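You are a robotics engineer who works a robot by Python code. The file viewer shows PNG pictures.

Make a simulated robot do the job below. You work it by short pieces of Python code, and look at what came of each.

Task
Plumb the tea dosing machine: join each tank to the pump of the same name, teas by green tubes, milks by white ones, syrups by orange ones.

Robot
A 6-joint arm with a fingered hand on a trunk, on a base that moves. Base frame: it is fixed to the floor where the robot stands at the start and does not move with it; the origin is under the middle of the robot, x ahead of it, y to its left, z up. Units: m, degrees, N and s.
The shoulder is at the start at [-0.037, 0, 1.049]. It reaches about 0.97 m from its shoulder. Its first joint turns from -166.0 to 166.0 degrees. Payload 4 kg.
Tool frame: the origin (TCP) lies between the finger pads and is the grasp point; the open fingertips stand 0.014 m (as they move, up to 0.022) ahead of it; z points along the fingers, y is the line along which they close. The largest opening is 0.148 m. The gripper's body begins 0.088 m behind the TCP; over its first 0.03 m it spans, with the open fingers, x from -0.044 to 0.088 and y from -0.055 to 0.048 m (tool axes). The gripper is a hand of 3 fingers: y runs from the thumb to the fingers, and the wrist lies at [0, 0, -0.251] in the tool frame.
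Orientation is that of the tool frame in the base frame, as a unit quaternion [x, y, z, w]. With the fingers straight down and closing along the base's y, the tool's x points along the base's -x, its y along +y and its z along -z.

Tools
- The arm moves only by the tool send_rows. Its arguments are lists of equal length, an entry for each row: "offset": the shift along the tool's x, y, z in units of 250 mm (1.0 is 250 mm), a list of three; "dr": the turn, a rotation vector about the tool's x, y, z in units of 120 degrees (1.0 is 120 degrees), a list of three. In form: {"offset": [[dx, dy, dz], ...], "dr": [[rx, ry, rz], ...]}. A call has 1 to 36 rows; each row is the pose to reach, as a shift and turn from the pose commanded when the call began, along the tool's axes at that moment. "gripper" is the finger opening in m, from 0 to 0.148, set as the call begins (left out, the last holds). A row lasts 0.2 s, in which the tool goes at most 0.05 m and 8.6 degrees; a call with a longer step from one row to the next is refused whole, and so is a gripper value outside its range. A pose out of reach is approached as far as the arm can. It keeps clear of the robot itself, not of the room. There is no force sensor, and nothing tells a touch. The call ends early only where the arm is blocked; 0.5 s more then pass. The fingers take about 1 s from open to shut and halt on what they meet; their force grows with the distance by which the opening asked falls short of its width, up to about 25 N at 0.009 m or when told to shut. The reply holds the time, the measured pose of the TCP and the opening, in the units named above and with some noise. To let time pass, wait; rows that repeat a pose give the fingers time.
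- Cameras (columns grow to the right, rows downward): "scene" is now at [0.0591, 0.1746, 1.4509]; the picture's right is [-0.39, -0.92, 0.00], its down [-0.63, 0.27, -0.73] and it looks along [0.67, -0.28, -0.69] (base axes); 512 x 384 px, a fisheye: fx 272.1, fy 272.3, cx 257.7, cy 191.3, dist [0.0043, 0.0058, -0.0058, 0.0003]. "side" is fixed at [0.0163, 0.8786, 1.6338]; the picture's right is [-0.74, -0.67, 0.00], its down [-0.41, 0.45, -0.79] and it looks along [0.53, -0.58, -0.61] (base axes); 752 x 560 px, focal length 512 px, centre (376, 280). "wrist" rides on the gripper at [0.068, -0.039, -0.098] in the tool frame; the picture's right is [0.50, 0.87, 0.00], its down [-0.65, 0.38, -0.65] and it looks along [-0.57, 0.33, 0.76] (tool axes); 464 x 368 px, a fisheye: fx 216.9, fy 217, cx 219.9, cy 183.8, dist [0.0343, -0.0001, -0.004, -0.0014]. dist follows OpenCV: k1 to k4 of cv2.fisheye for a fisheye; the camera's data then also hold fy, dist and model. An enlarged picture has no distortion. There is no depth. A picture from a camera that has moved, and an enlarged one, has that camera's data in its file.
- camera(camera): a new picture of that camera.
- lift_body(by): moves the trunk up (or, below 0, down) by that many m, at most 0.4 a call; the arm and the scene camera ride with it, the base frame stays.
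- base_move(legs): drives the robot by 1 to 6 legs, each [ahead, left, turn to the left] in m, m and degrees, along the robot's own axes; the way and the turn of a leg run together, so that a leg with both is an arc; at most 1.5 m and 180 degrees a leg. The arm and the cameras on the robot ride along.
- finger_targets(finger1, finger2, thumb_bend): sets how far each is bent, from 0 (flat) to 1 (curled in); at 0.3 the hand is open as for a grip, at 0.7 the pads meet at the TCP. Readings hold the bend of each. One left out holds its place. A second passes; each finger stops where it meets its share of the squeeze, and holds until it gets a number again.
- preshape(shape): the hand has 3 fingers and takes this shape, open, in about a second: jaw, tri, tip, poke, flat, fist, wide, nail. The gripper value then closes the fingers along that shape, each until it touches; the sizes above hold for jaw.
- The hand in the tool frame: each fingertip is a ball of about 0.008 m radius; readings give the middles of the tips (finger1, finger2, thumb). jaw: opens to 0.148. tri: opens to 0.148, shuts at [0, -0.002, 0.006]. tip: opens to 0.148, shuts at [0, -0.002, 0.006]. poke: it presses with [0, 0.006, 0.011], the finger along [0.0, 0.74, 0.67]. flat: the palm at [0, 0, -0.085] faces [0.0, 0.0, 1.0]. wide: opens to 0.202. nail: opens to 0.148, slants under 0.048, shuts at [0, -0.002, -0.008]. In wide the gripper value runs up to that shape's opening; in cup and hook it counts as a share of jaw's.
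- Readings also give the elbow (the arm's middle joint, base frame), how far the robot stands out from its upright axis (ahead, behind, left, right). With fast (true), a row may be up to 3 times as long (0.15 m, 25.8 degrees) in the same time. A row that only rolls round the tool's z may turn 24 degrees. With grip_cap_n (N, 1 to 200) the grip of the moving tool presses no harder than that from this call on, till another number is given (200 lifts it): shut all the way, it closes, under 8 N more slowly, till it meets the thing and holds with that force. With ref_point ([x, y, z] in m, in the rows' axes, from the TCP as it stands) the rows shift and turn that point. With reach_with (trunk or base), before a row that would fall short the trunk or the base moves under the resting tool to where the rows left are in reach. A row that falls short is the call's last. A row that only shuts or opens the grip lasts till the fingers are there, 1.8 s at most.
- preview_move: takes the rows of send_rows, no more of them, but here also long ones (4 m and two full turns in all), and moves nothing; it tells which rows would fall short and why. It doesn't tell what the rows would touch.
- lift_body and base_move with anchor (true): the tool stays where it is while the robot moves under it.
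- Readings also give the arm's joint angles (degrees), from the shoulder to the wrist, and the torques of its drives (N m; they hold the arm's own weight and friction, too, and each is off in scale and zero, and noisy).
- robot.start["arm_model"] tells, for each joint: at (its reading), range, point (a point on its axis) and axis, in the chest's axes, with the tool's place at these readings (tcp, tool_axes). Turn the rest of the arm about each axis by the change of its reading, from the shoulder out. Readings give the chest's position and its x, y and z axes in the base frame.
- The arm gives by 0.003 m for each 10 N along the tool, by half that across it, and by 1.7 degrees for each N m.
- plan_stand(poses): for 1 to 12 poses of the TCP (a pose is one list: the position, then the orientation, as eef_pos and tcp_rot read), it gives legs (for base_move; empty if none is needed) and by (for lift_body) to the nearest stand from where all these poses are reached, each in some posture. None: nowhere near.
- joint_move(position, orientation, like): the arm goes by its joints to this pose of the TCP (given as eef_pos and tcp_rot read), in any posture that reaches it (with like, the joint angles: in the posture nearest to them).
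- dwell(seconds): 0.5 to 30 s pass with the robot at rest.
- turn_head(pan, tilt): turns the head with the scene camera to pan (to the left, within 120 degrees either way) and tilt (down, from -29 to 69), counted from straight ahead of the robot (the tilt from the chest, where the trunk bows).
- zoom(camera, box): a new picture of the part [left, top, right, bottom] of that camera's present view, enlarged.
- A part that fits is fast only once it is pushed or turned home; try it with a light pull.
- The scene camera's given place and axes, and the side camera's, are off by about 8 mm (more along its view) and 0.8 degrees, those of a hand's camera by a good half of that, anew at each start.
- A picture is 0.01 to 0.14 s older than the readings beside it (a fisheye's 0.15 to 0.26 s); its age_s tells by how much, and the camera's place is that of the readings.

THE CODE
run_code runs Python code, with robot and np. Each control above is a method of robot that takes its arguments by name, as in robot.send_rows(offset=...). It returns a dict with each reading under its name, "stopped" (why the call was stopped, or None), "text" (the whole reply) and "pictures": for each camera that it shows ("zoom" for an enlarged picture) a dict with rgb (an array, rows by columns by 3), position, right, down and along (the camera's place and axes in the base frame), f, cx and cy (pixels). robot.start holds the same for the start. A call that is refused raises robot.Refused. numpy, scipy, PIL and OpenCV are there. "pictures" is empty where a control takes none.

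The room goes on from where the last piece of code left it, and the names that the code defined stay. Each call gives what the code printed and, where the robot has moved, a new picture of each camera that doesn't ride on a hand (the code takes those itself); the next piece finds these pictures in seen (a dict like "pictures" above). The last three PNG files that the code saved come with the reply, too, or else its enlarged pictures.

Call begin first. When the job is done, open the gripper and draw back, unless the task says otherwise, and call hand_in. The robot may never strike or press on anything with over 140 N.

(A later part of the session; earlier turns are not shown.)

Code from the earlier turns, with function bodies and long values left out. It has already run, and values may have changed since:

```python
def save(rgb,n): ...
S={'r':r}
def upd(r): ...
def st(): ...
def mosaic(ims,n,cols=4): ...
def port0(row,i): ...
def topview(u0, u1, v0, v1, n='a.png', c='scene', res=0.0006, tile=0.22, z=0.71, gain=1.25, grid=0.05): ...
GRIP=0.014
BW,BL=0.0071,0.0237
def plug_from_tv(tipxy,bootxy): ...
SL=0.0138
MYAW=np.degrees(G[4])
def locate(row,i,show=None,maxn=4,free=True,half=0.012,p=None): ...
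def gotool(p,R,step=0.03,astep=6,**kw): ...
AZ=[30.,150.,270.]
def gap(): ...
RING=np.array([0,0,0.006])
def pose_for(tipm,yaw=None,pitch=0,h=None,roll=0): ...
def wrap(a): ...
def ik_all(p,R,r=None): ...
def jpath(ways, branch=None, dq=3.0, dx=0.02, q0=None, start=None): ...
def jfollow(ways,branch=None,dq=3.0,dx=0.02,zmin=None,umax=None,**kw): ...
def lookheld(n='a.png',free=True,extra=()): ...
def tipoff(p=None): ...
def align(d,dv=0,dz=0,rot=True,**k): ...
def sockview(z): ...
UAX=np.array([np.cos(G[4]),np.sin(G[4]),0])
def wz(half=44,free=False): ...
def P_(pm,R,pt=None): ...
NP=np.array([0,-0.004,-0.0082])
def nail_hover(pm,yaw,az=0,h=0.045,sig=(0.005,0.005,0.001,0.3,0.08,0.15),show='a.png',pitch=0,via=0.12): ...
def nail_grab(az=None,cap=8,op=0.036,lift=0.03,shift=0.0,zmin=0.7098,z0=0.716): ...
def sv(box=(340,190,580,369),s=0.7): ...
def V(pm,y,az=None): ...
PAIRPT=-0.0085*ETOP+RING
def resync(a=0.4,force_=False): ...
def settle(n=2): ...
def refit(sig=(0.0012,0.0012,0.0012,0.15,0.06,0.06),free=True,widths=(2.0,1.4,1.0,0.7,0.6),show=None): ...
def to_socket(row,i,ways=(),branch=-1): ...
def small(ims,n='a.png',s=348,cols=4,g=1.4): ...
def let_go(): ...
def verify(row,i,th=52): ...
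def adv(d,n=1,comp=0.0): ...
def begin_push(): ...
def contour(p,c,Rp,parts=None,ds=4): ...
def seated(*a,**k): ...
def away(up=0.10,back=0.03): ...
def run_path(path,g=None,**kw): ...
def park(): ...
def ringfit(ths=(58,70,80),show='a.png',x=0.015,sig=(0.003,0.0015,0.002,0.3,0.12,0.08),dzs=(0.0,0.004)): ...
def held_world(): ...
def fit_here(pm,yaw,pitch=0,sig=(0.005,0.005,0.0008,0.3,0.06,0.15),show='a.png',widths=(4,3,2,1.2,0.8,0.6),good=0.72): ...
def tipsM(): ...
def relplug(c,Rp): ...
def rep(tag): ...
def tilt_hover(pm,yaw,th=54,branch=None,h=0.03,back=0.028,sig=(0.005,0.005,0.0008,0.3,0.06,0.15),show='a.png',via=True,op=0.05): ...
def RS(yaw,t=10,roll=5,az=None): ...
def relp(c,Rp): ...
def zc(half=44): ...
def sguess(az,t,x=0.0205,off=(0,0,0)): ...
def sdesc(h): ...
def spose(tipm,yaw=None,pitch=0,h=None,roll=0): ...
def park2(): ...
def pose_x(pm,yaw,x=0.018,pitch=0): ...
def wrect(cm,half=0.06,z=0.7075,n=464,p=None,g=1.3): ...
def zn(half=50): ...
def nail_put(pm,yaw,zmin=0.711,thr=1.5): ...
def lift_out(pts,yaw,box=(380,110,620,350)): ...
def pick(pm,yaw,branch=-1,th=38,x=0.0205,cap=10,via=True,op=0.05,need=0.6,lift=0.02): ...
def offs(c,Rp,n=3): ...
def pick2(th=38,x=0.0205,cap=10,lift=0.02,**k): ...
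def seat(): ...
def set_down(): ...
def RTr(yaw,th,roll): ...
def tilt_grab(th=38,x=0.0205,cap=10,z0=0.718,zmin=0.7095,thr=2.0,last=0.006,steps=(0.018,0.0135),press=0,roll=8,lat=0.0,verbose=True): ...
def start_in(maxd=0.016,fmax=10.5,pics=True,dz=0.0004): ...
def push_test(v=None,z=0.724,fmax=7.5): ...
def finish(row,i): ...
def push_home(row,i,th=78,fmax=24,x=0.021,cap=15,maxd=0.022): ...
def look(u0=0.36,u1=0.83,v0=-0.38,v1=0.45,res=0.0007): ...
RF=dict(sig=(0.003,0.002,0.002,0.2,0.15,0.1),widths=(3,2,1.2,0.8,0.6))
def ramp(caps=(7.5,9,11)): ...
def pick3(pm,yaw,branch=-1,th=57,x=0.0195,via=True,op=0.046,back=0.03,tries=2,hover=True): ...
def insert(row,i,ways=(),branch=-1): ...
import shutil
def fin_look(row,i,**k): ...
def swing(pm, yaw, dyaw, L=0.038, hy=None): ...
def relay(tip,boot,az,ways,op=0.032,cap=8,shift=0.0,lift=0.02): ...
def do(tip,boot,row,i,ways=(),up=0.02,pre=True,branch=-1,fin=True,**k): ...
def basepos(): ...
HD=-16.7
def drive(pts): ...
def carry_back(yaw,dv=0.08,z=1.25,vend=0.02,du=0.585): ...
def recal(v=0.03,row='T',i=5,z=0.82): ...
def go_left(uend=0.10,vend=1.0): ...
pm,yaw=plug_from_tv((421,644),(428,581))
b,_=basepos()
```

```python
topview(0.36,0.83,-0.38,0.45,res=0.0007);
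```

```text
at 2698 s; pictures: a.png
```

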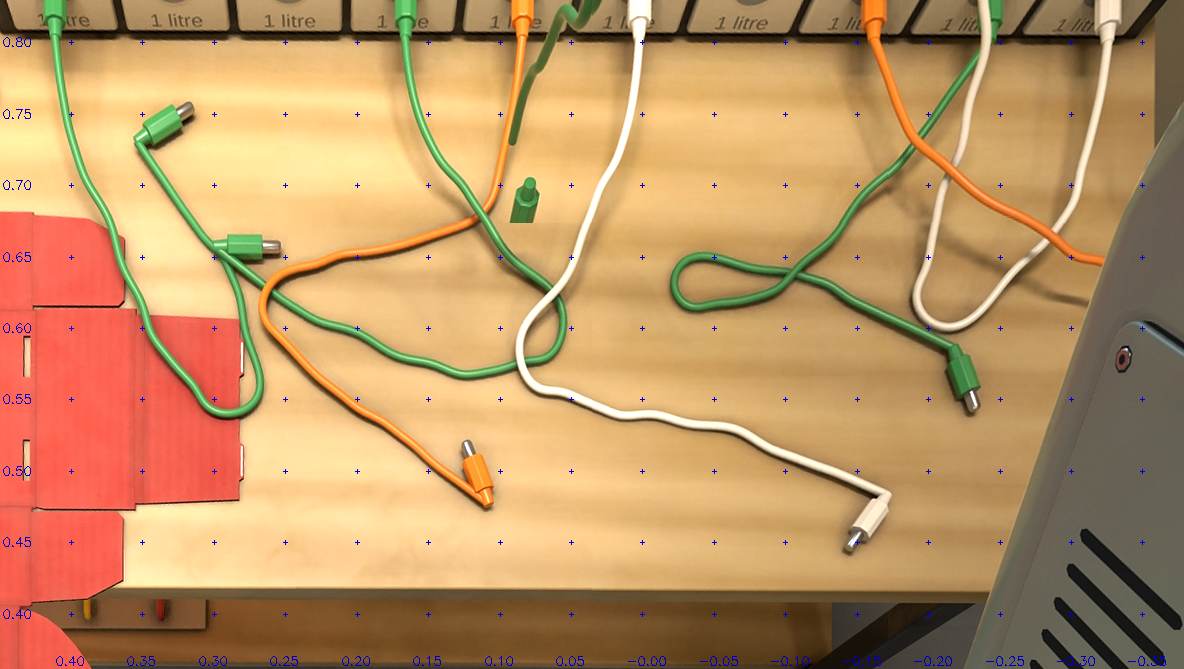

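```python
for y in (90,0,-60,-90): print(y,[np.round(s_,0).tolist() for s_ in ik_all(*V((0.50,0.23,1.25),y))])
lift_out([(0.58,0.15,1.28,90),(0.52,0.22,1.27,0),(0.49,0.24,1.24,-50)],yaw,box=(300,130,560,390))
```

```text
90 [[-27.0, 12.0, 0.0, 83.0, -2.0, 81.0, -152.0]]
0 [[-28.0, 12.0, 0.0, 82.0, -2.0, 81.0, -62.0]]
-60 [[-27.0, 13.0, 0.0, 81.0, -2.0, 82.0, -2.0]]
-90 [[-27.0, 13.0, 0.0, 81.0, -2.0, 81.0, 27.0]]
0.0134 0.0134 0.0129
at 2734 s; pictures: scene, side, a.png
```

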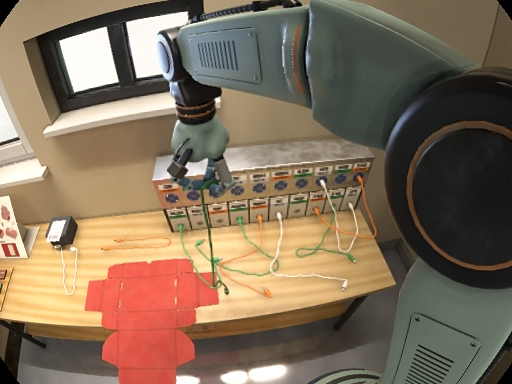

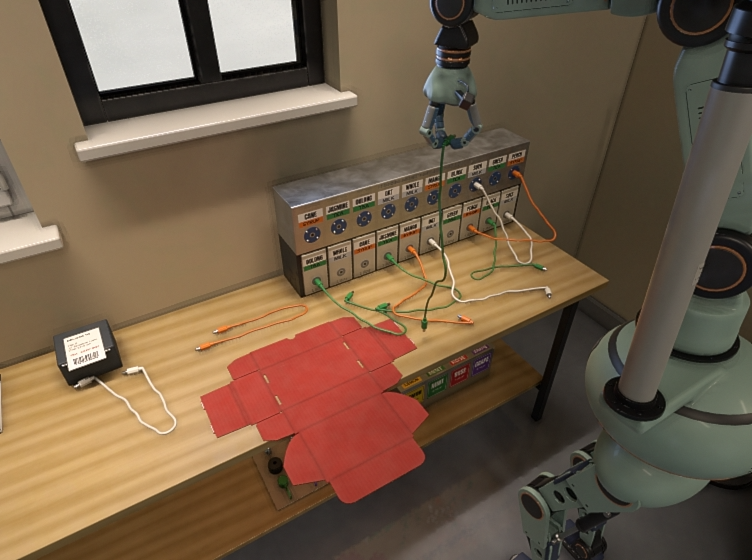

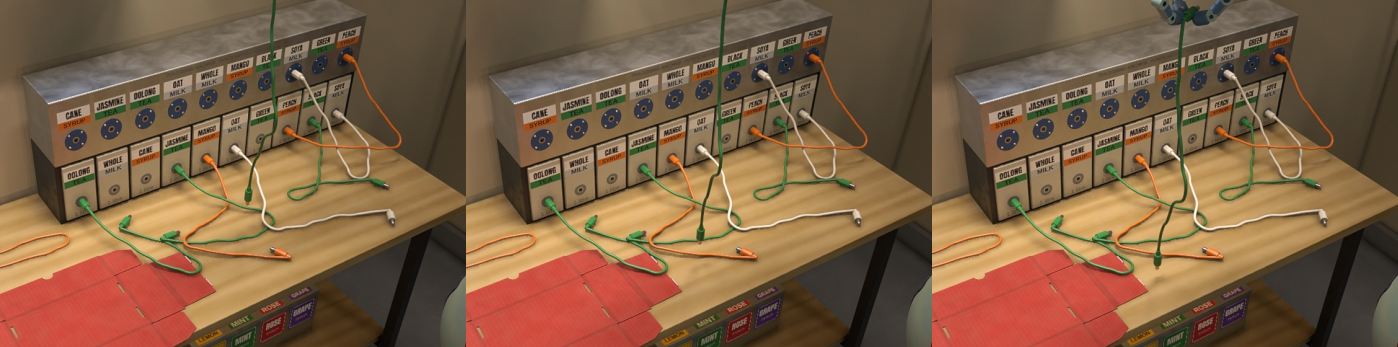

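```python
lift_out([(0.485,0.22,1.205,-60),(0.475,0.15,1.15,-70),(0.465,0.06,1.07,-70),(0.465,-0.02,0.98,-50)],yaw,box=(350,160,580,390))
```

```text
0.0129 0.013 0.013 0.0129
at 2748 s; pictures: scene, side, a.png
```

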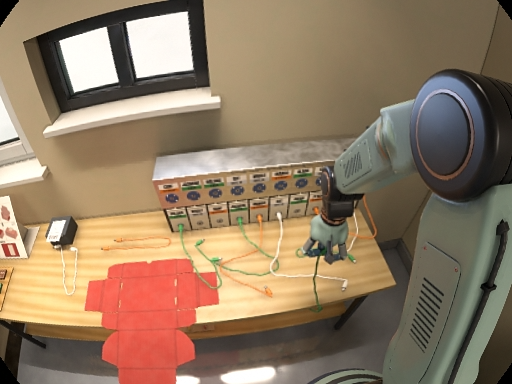

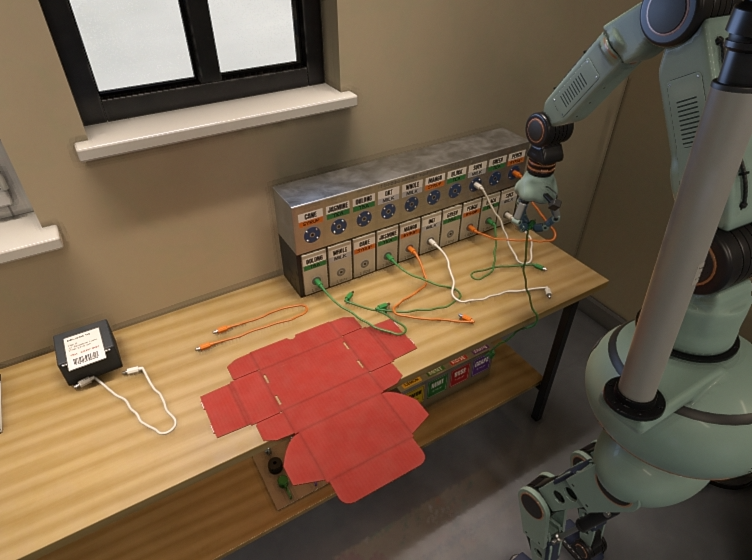

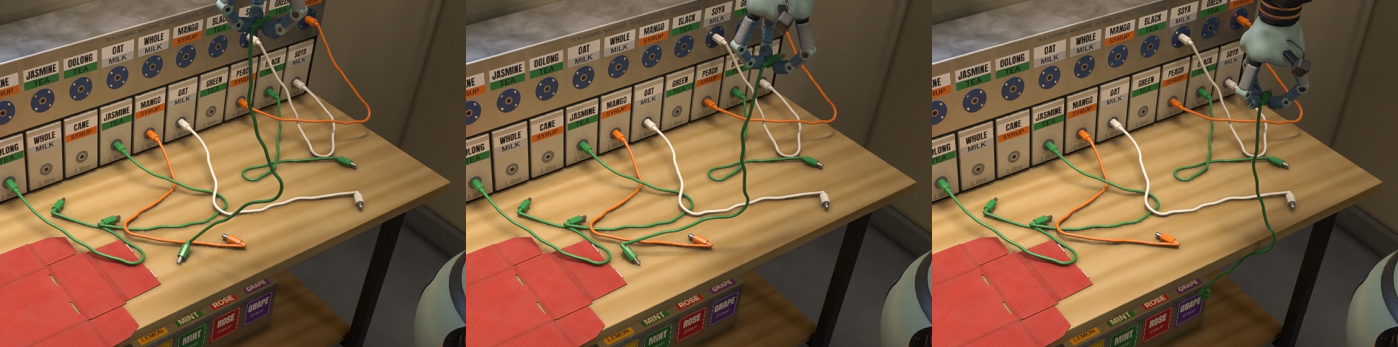

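```python
lift_out([(0.425,-0.02,1.03,-50),(0.42,-0.01,1.13,-50),(0.43,0.0,1.26,-50)],yaw,box=(390,170,620,400))
```

```text
0.0129 0.0129 0.0129
at 2760 s; pictures: scene, side, a.png
```

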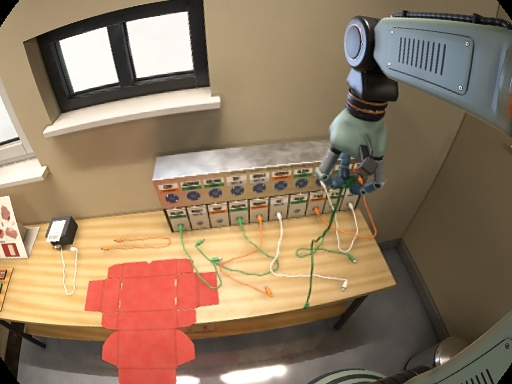

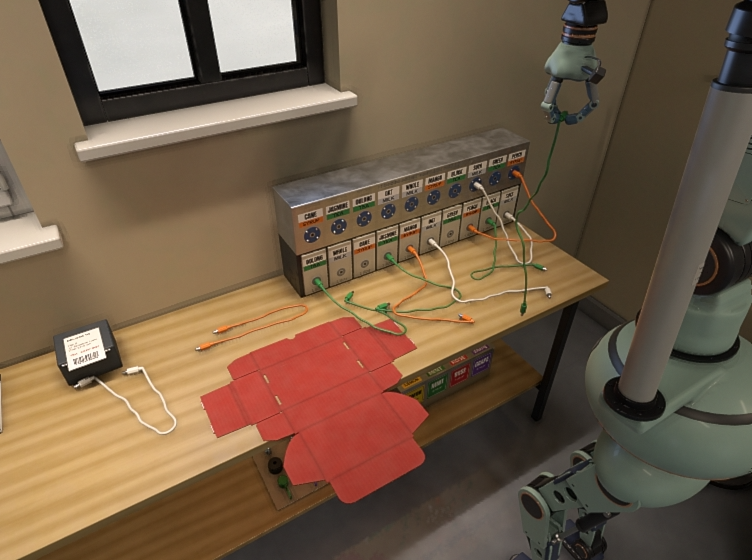

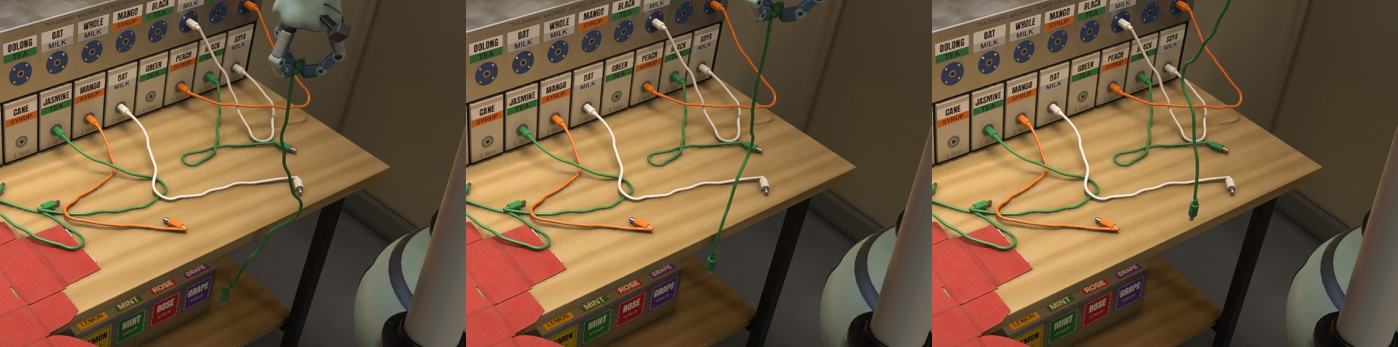

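```python
lift_out([(0.50,0.08,1.28,-80),(0.57,0.17,1.27,-100),(0.57,0.17,1.21,-110),(0.57,0.13,1.15,-110)],yaw,box=(340,150,570,380))
```

```text
0.0129 0.0129 0.0129 0.0129
at 2775 s; pictures: scene, side, a.png
```

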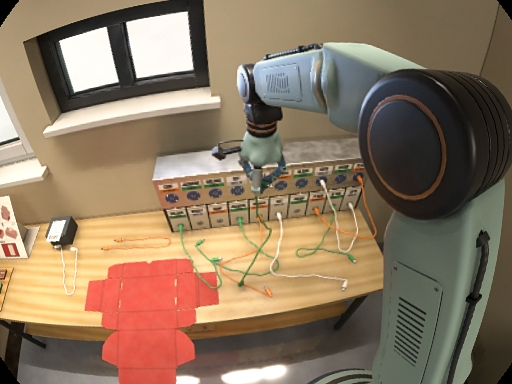

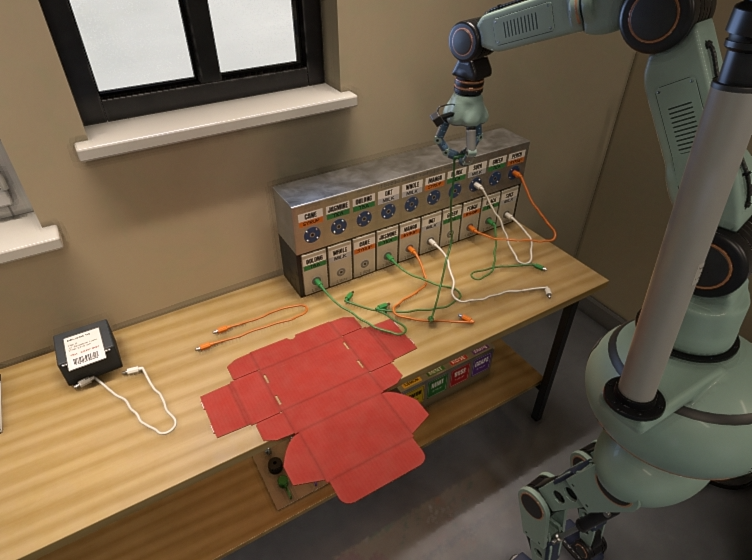

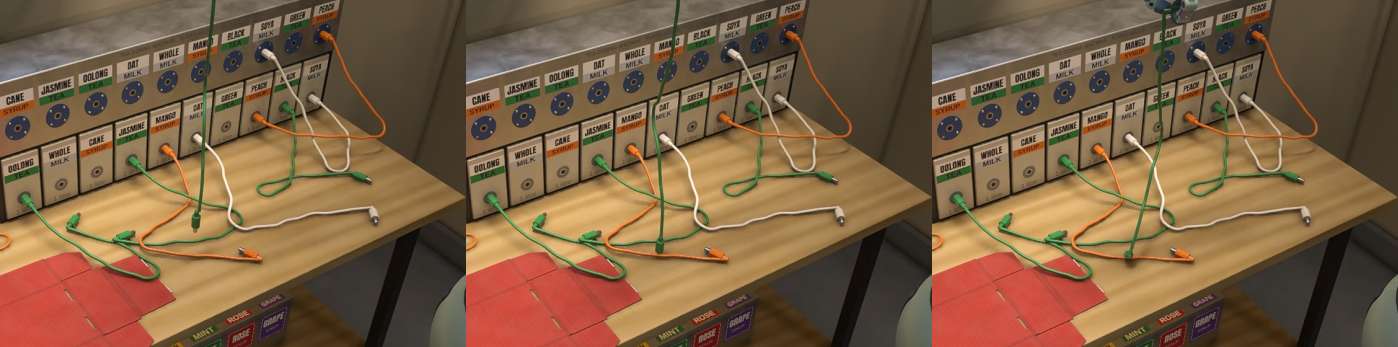

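```python
lift_out([(0.57,0.07,1.08,-110),(0.575,0.0,1.0,-100),(0.59,-0.05,0.92,-80)],yaw,box=(360,170,590,400))
```

```text
0.0129 0.0129 0.0129
at 2786 s; pictures: scene, side, a.png
```

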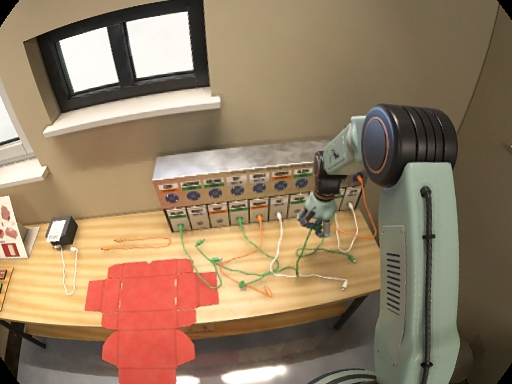

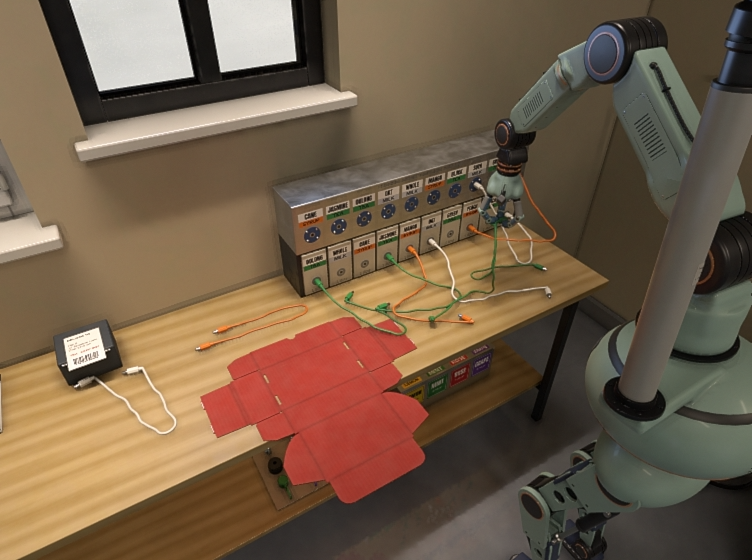

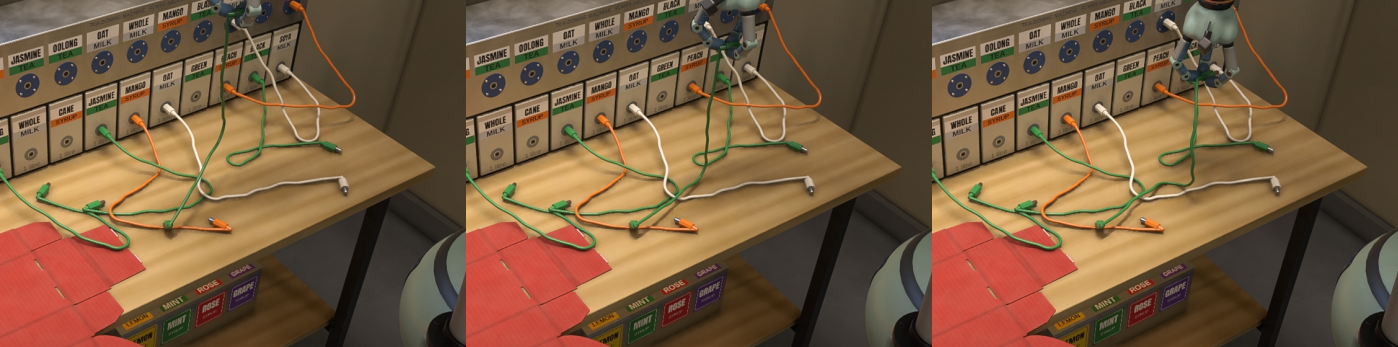

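```python
lift_out([(0.63,-0.05,0.87,-50),(0.68,-0.05,0.81,-20),(0.715,-0.05,0.76,0)],yaw,box=(380,170,590,380))
shutil.copy('a.png','b.png')
im=nail_put((0.715,-0.05),0);save(im,'a.png')
```

```text
0.0129 0.0129 0.0129 put at 0.7130000000000003
at 2809 s; pictures: scene, side, b.png, a.png
```

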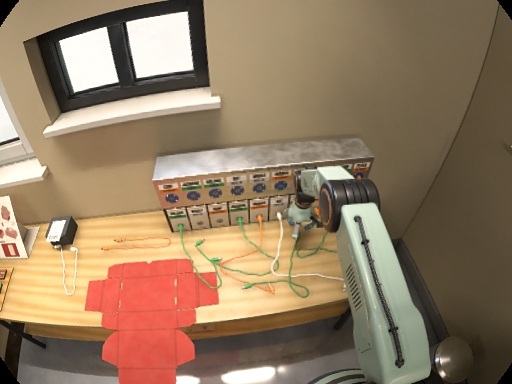

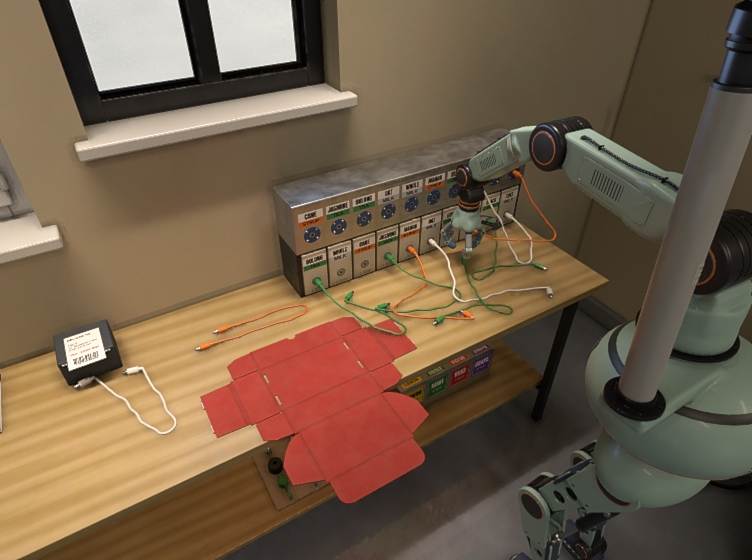

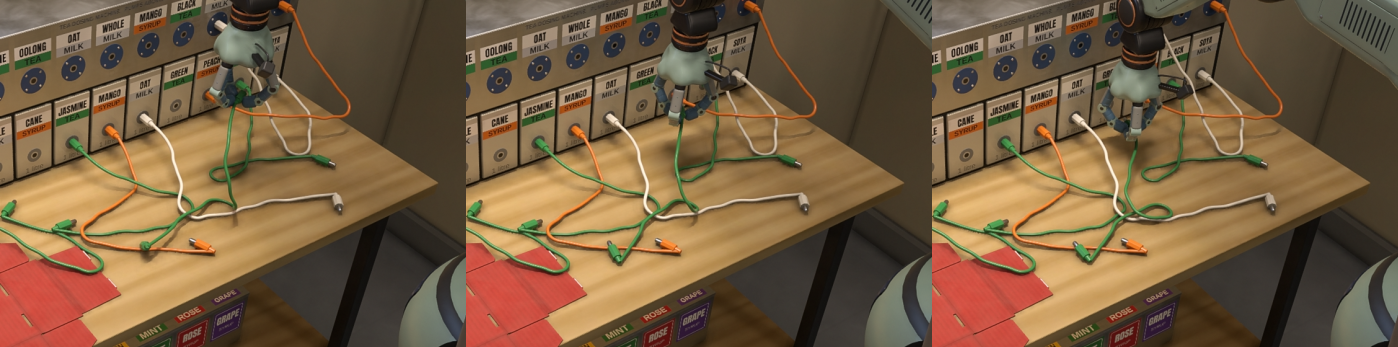

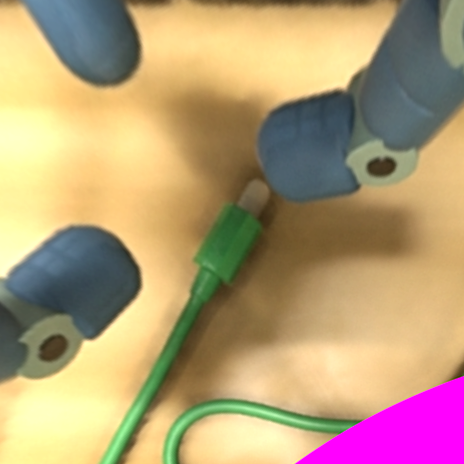

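```python
print(do((261,183),(200,298),'T',6))
```

```text
[ 0.7079 -0.0473  0.712 ] -27.943034423382915
plug [ 0.7077 -0.046   0.712 ] [-30.5  -2. ] {'x': [-0.8, 1.1, 0.0, 12.4, 1.7, -2.7], 'inl': 112, 'n': 117, 'mad': 0.083}
shut [-0.4  0.9  5.2] 0.0179 [[-22.2, -13.6, 2.7], [-23.3, 12.6, 3.2], [-16.9, -0.8, 17.3]] 26.2
eff tilt 59.8 side -0.7 tip [ 7.   5.1 38.9] fingers [[-23.0, -13.4, 3.0], [-23.6, 13.5, 2.9], [-15.9, 1.3, 20.6]] {'x': [3.7, -0.2, -1.1, 4.4, 0.8, -0.8], 'inl': 94, 'n': 102, 'mad': 0.065} 0.0165
held True 26.9 seat 3.0
refit eff tilt 59.6 side 1.2 tip [ 8.7  3.8 37.6] fingers [[-23.4, -13.3, 3.5], [-22.6, 13.3, 1.9], [-16.8, -0.5, 16.5]] 66 78 0.069 26.7
ramped True seat 2.7
t 2850.6 M [ 0.7413 -0.064   0.7634] q [8.9, 69.8, 0.0, 94.3, -8.8, -48.7, 62.9] w 0.0144 err [-1.27  0.75 -0.02] [ 0.13 -0.04 -0.09]
refit eff tilt 63.4 side 0.8 tip [ 7.7  4.5 36.8] fingers [[-23.0, -11.9, -0.9], [-21.0, 13.7, -0.6], [-16.9, 0.4, 14.5]] 38 76 0.157 25.7
sockets ['T6'] off [0.5 0.1 0.6] res 0.0
refit eff tilt 59.4 side 4.8 tip [10.8  3.8 33.8] fingers [[-20.9, -12.0, -0.6], [-18.7, 13.8, -1.7], [-14.5, 0.1, 13.1]] 45 85 0.135 26.0
sockets ['T6'] off [0.5 0.2 0.5] res 0.0
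tipoff [-12.7   2.9   3.8]
stop before socket
False
at 2853 s; pictures: scene, side, a.png, c.png
```

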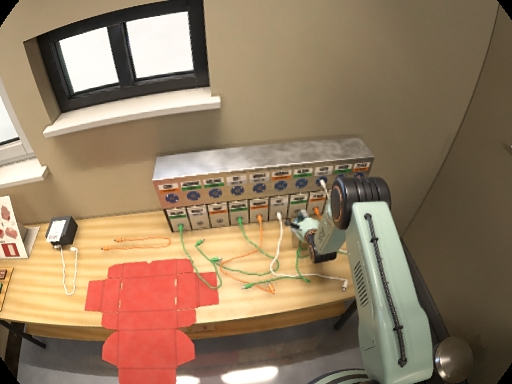

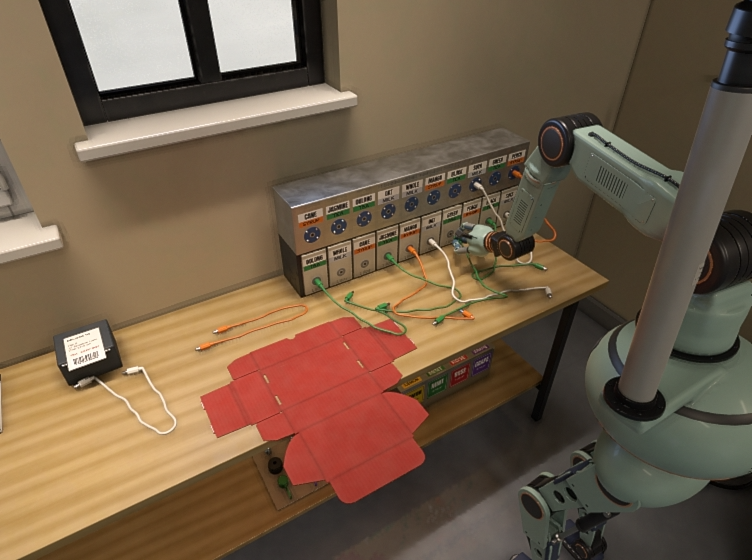

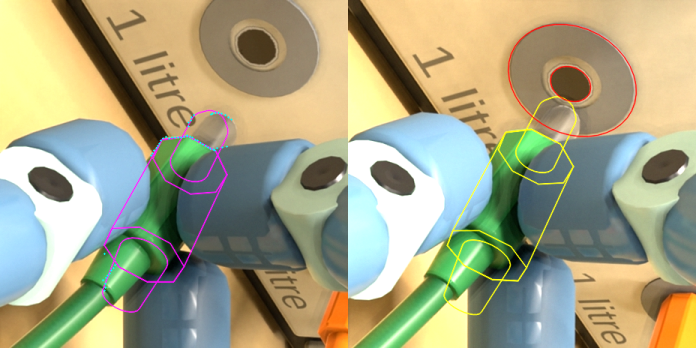

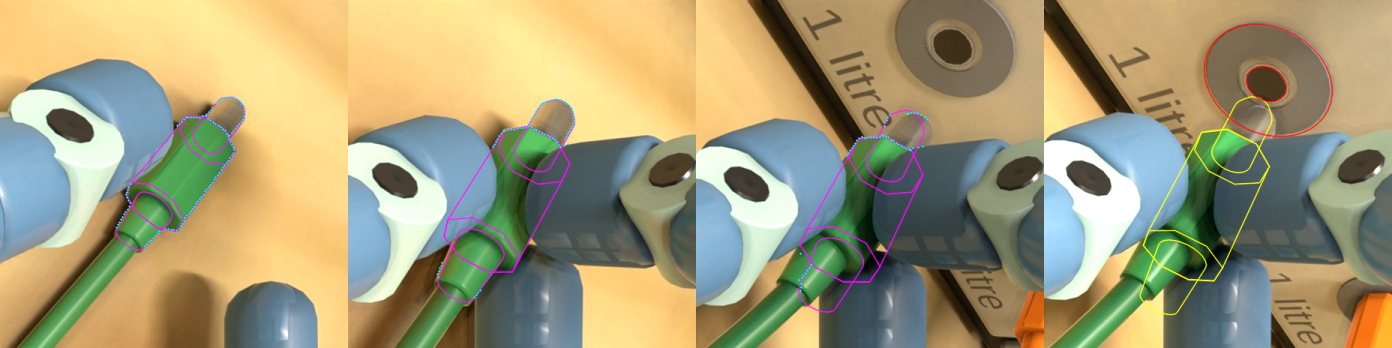

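```python
print(RF)
ringfit(ths=(45,58,70,80),x=0.02);print(seat(),gap())
```

```text
{'sig': (0.003, 0.002, 0.002, 0.2, 0.15, 0.1), 'widths': (3, 2, 1.2, 0.8, 0.6)}
eff tilt 55.8 side -3.0 tip [ 9.   7.1 35.9] fingers [[-20.8, -13.0, 2.6], [-22.2, 12.9, 1.5], [-15.3, -0.0, 15.9]] {'x': [-1.4, -0.3, -1.8, 2.0, -2.2, -3.0], 'inl': 65, 'n': 80, 'mad': 0.072} 0.0143
0.0020466911041699715 26.0
at 2856 s; pictures: scene, side, a.png
```

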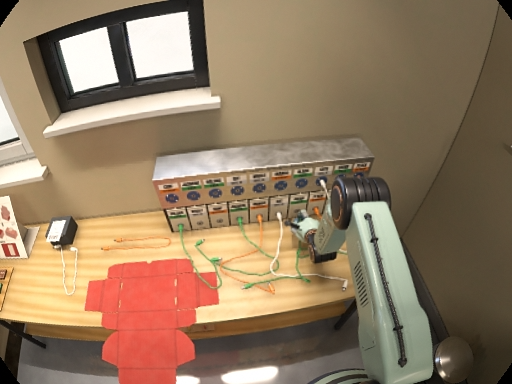

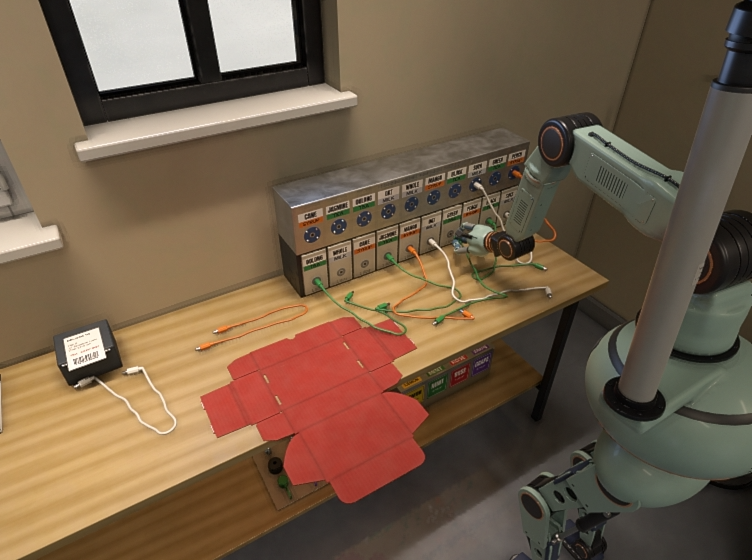

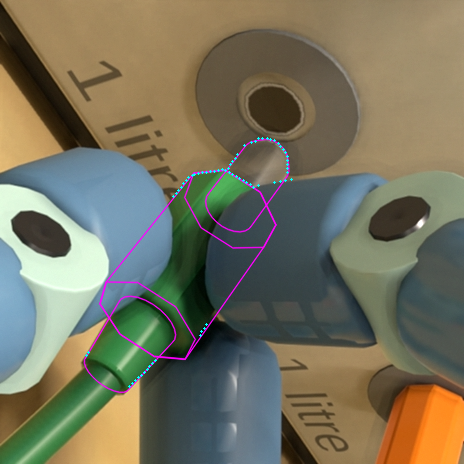

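```python
def refit2():
    refit()
    if S['info']['inl']<0.68*S['info']['n']:
        old=(S['h'],S['info'],S['z'],S['p'],S['ims']);ringfit(ths=(50,60,72),x=0.019,show=None)
        if S['info']['inl']/S['info']['n']<old[1]['inl']/old[1]['n']: S['h'],S['info'],S['z'],S['p'],S['ims']=old
def to_socket(row,i,ways=(),branch=-1):
    X=port0(row,i)
    if ways is not None: jfollow(list(ways)+[pose_for(X-UAX*0.035+[0,0,0.004]),pose_for(X-UAX*0.022)],branch,dq=2.5,dx=0.014,zmin=0.72,umax=0.80)
    else: gotool(*pose_for(X-UAX*0.02),step=0.005,astep=2)
    settle(3);st()
    refit2();ims=S['ims'];locate(row,i,None,p=S['p'],maxn=2);S['goff']=S['off']*0+S.get('goff',0)
    align(0.011);settle(2);refit2();n=locate(row,i,None,p=S['p'],maxn=2);print('tipoff',(tipoff()*1000).round(1));ims=ims+[sockview(S['z'])];S['ims']=ims;mosaic(ims,'a.png')
ok=insert('T',6,None);shutil.copy('a.png','c.png')
if ok: fin_look('T',6)
```

```text
t 2860.7 M [ 0.7474 -0.066   0.7633] q [10.5, 68.7, 0.0, 92.4, -16.7, -42.5, 65.8] w 0.0143 err [ 0.83 -0.74 -0.03] [ 0.03  0.01 -0.03]
refit eff tilt 53.0 side -4.3 tip [ 9.8  8.4 35. ] fingers [[-20.6, -13.0, 2.6], [-22.6, 12.9, 1.6], [-14.7, 0.1, 15.7]] 61 73 0.068 26.0
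sockets ['T6'] off [0.6 0.3 0.6] res 0.0
refit eff tilt 50.0 side -4.1 tip [11.   9.1 34.1] fingers [[-20.5, -12.9, 2.8], [-22.6, 12.9, 1.8], [-14.0, 0.2, 15.5]] 63 77 0.047 26.0
sockets ['T6'] off [0.7 0.5 0.5] res 0.1
tipoff [-11.6   0.4   1.9]
[(2, 1.2, 0.7, -0.0, -0.4), (4, 4.1, 0.1, -0.1, 0.1), (6, 5.8, -0.5, -0.5, -0.2), (8, 6.5, -4.1, -0.2, 1.4), (10, 9.0, -2.9, -0.5, 0.4), (12, 11.5, -3.4, -0.2, 1.3), (14, 12.1, -5.6, -0.7, 1.9), (16, 12.7, -8.3, -0.5, 2.2), (18, 15.4, -11.6, -0.5, 3.2)] [[-7.1, -12.3, 4.7], [-7.3, 12.7, 5.3], [4.1, 0.5, 1.3]] 25.0
body front to face 3.5 mm v,z [-0.1  0.4] [0.2 1.3] {'x': [1.6, -0.2, 0.1, -21.7, -1.2, 0.7], 'inl': 115, 'n': 126, 'mad': 0.041}
[1.2 0.5 0.1] [[-7.1, -12.2, 5.7], [-5.5, 10.6, 6.0], [12.7, -0.4, 4.6]]
click True [(0, 0.3, 1.3, 0.4, 0.1), (2, 1.0, -3.1, 1.2, 0.5), (4, 1.3, -7.8, 1.6, 1.4), (6, 2.1, -10.6, 0.9, 1.0), (8, 3.6, -12.0, 0.9, 0.4), (10, 7.3, -9.9, 0.6, 1.4), (12, 7.8, -12.8, -0.8, 0.6), (14, 7.8, -15.8, 0.1, 2.2), (16, 7.9, -20.0, -0.0, 1.9)] [[-7.4, -11.1, 4.7], [-5.8, 10.0, 5.3], [11.7, 0.1, 4.1]]
body front to face -1.4 mm v,z [-0.3  0.4] [-0.4  0.1] {'x': [4.4, -0.2, 0.4, 0.5, -0.1, -0.1], 'inl': 105, 'n': 108, 'mad': 0.069}
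HOME T 6
at 2905 s; pictures: scene, side, c.png, b.png, a.png
```

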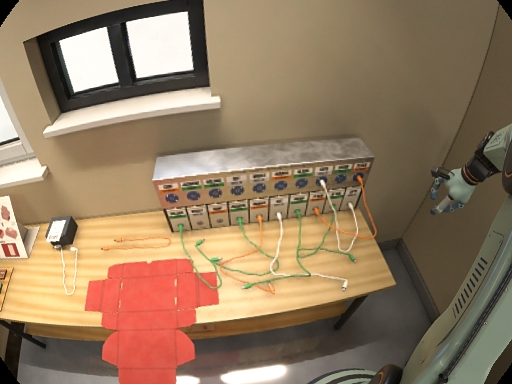

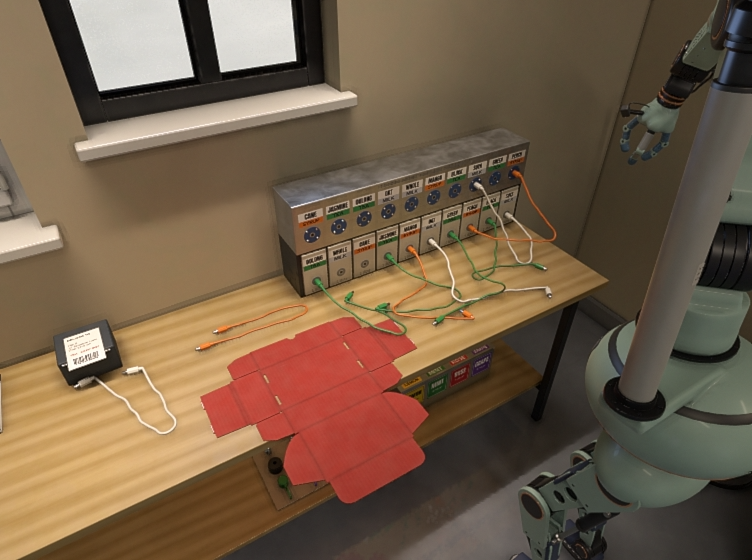

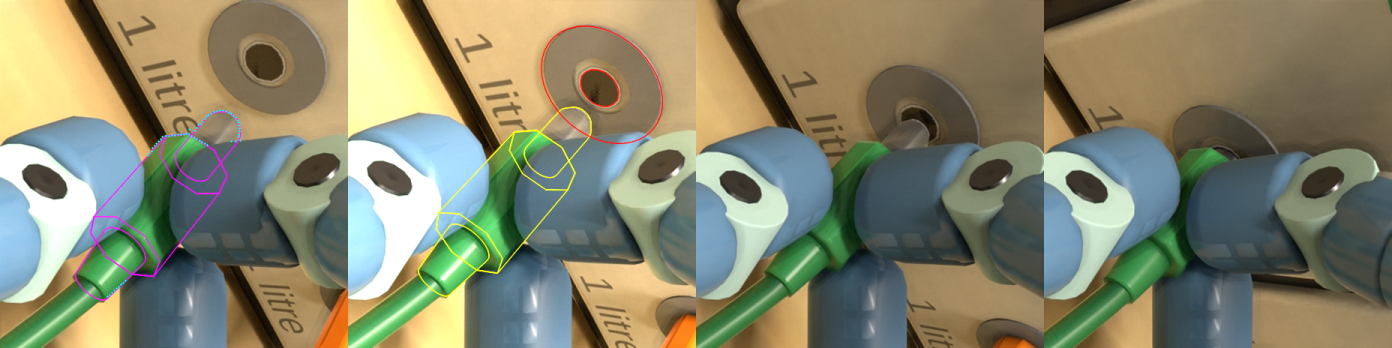

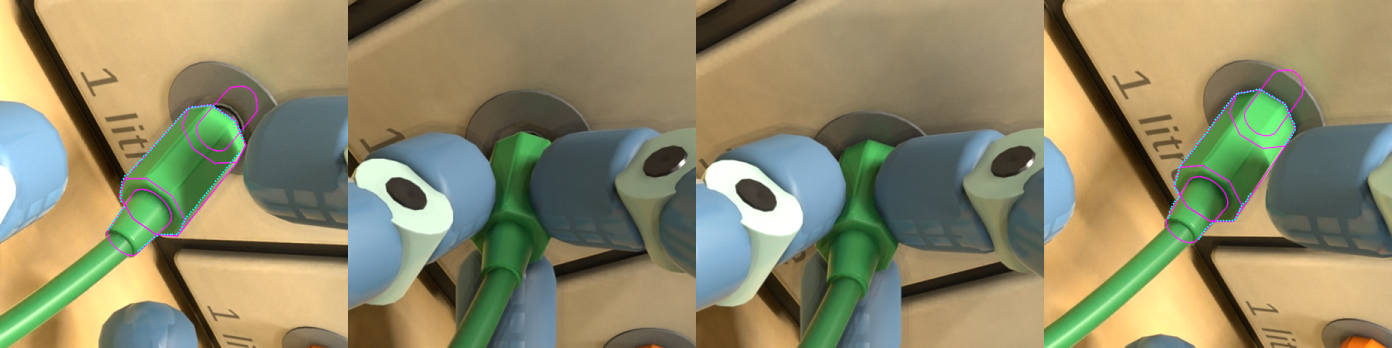

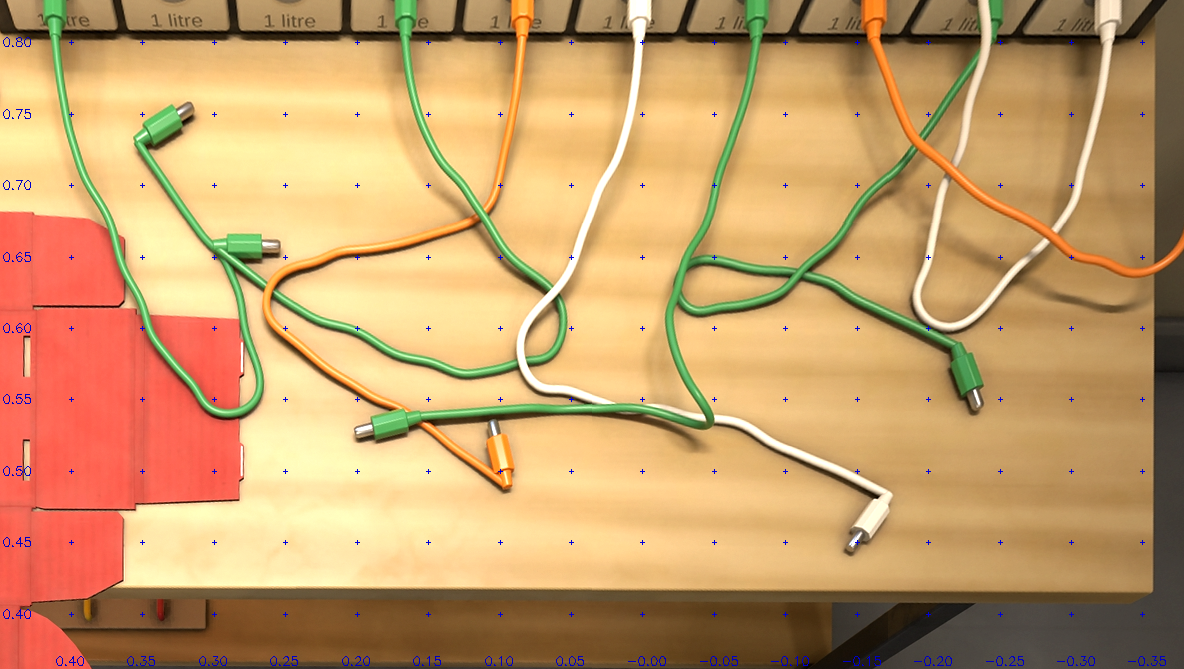

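```python
pm,yaw=plug_from_tv((977,411),(958,345));print(pm,yaw)
for y,p_ in ((yaw,pm),(140,(0.47,-0.2,0.85)),(90,(0.47,-0.1,0.9)),(20,(0.665,-0.095,0.72))): print(y,[np.round(s_,0).tolist() for s_ in ik_all(*V(p_,y,0))])
nail_hover(pm,yaw,az=0)
```

```text
[ 0.5697 -0.226   0.712 ] -163.9400126928394
-163.9400126928394 [[25.0, 67.0, 0.0, 80.0, 4.0, 28.0, -134.0]]
140 [[27.0, 41.0, 0.0, 111.0, 6.0, 24.0, -82.0]]
90 [[16.0, 32.0, 0.0, 119.0, 3.0, 25.0, -19.0]]
20 [[11.0, 72.0, 0.0, 64.0, 1.0, 39.0, 58.0]]
plug [ 0.5664 -0.2263  0.7122] [-159.5    4.3] {'x': [1.2, -0.8, 0.0, -9.1, -4.6, 4.1], 'inl': 148, 'n': 160, 'mad': 0.057}
at 2916 s; pictures: scene, side, a.png
```

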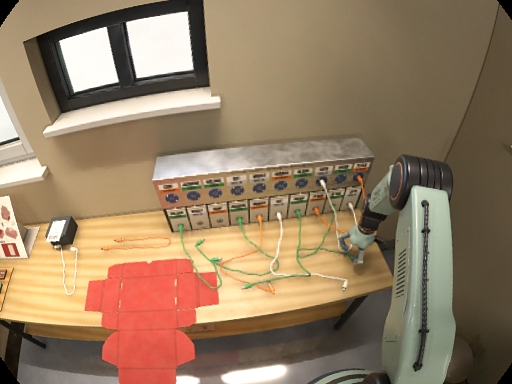

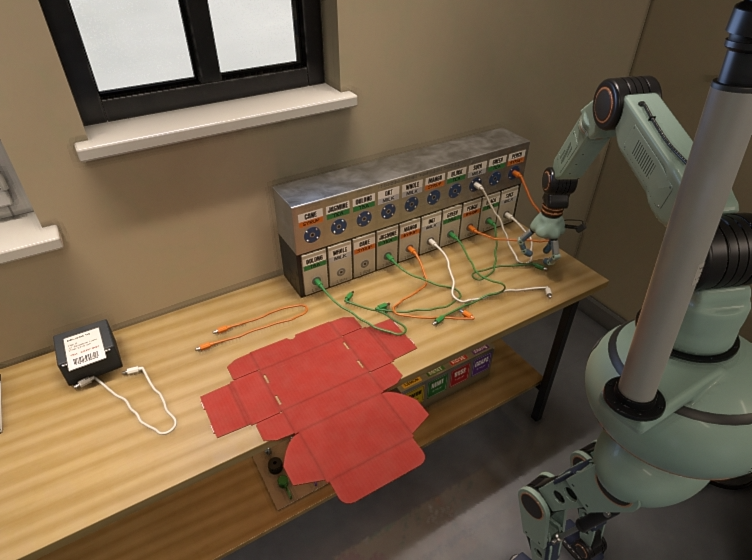

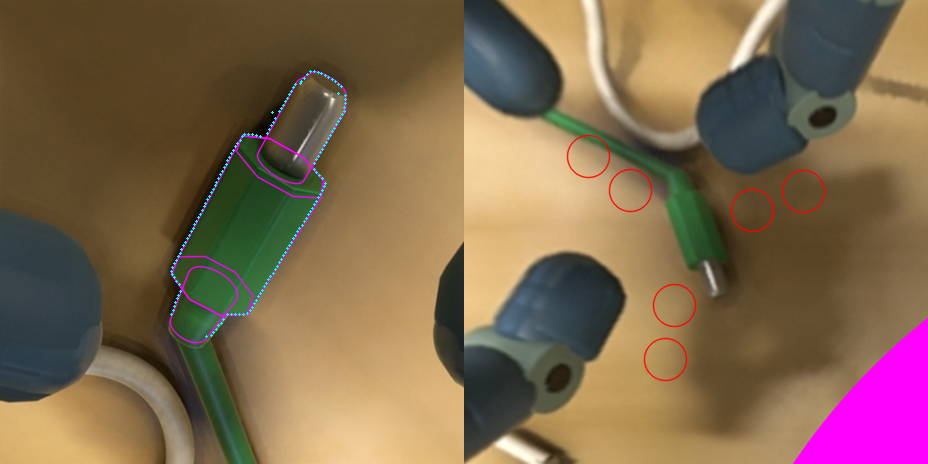

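```python
w=nail_grab(op=0.032,lift=0.02);save(S['ims'][0],'b.png')
if w>0.008: lift_out([(0.52,-0.25,0.745,200),(0.46,-0.26,0.80,190),(0.44,-0.24,0.90,170)],yaw,box=(420,170,620,350))
```

```text
[(0.712, 1.0), (0.7112, 1.8)] width 0.0176 0.0167 [[-6.9, -11.5, -8.8], [-8.5, 14.9, -7.4], [14.6, -1.5, -8.9]]
0.0178 0.0177 0.0177
at 2938 s; pictures: scene, side, b.png, a.png
```

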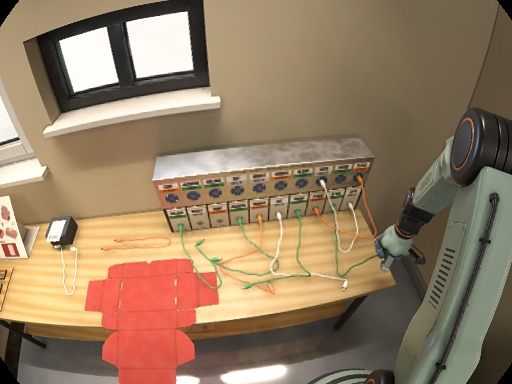

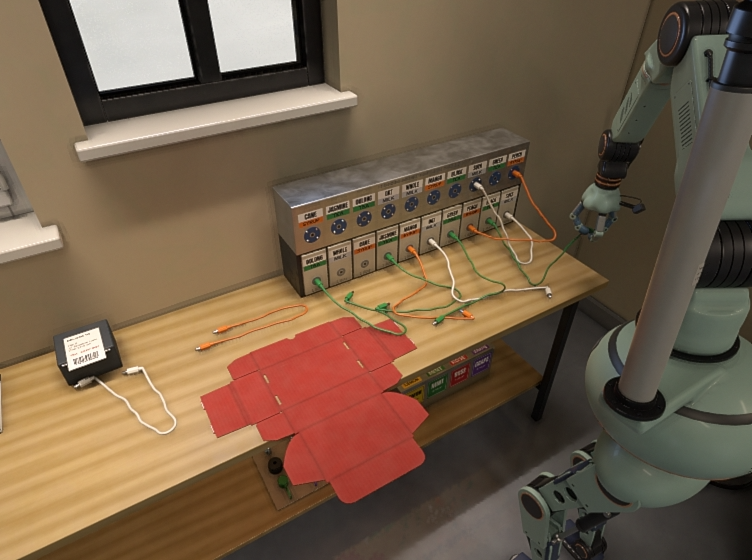

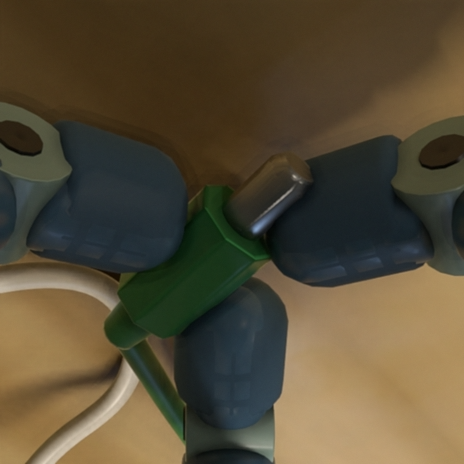

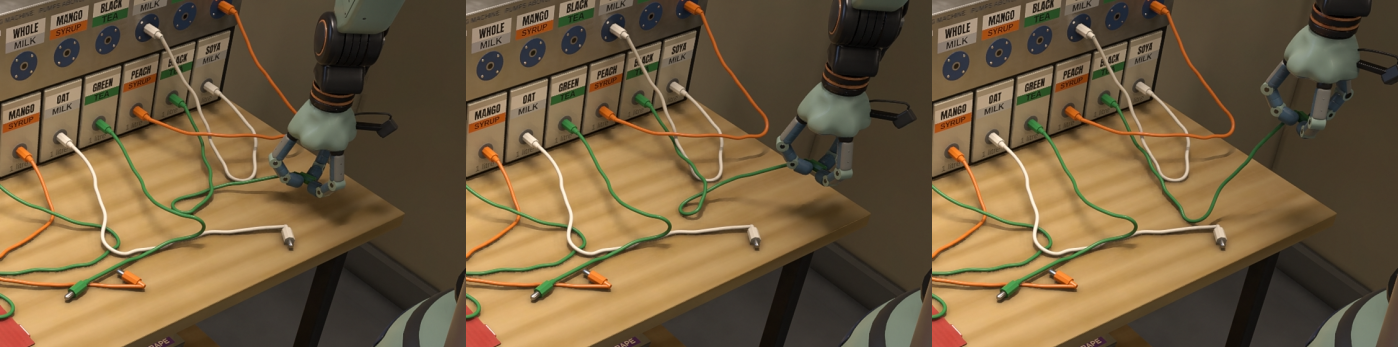

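```python
lift_out([(0.46,-0.14,0.92,130),(0.54,-0.075,0.89,90),(0.62,-0.085,0.82,50),(0.675,-0.10,0.76,30)],yaw,box=(420,170,620,350));shutil.copy('a.png','b.png')
im=nail_put((0.675,-0.10),30);save(im,'a.png')
```

```text
0.0177 0.0177 0.0177 0.0178 put at 0.7115000000000004
at 2966 s; pictures: scene, side, b.png, a.png
```

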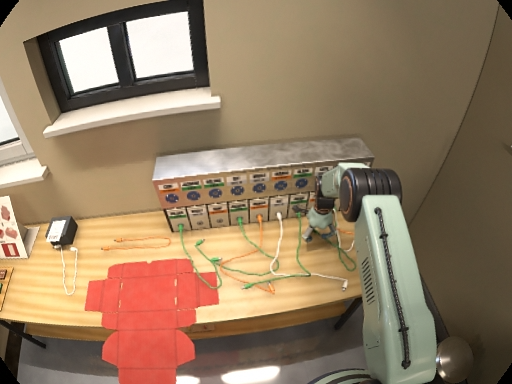

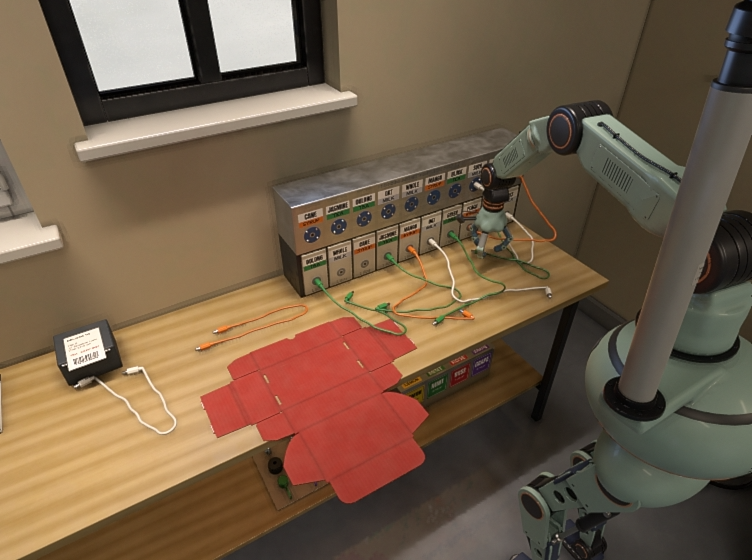

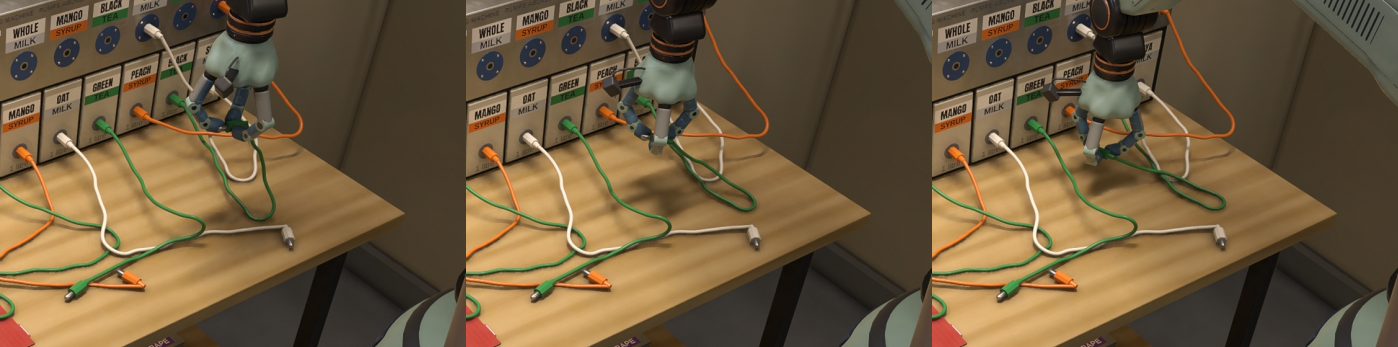

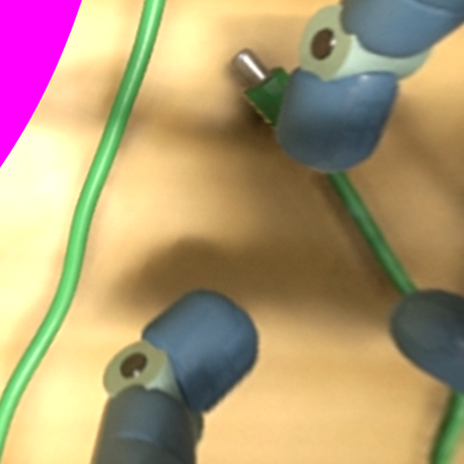

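```python
away(0.10,0.08);look()
```

```text
at 2972 s; pictures: scene, side, a.png
```

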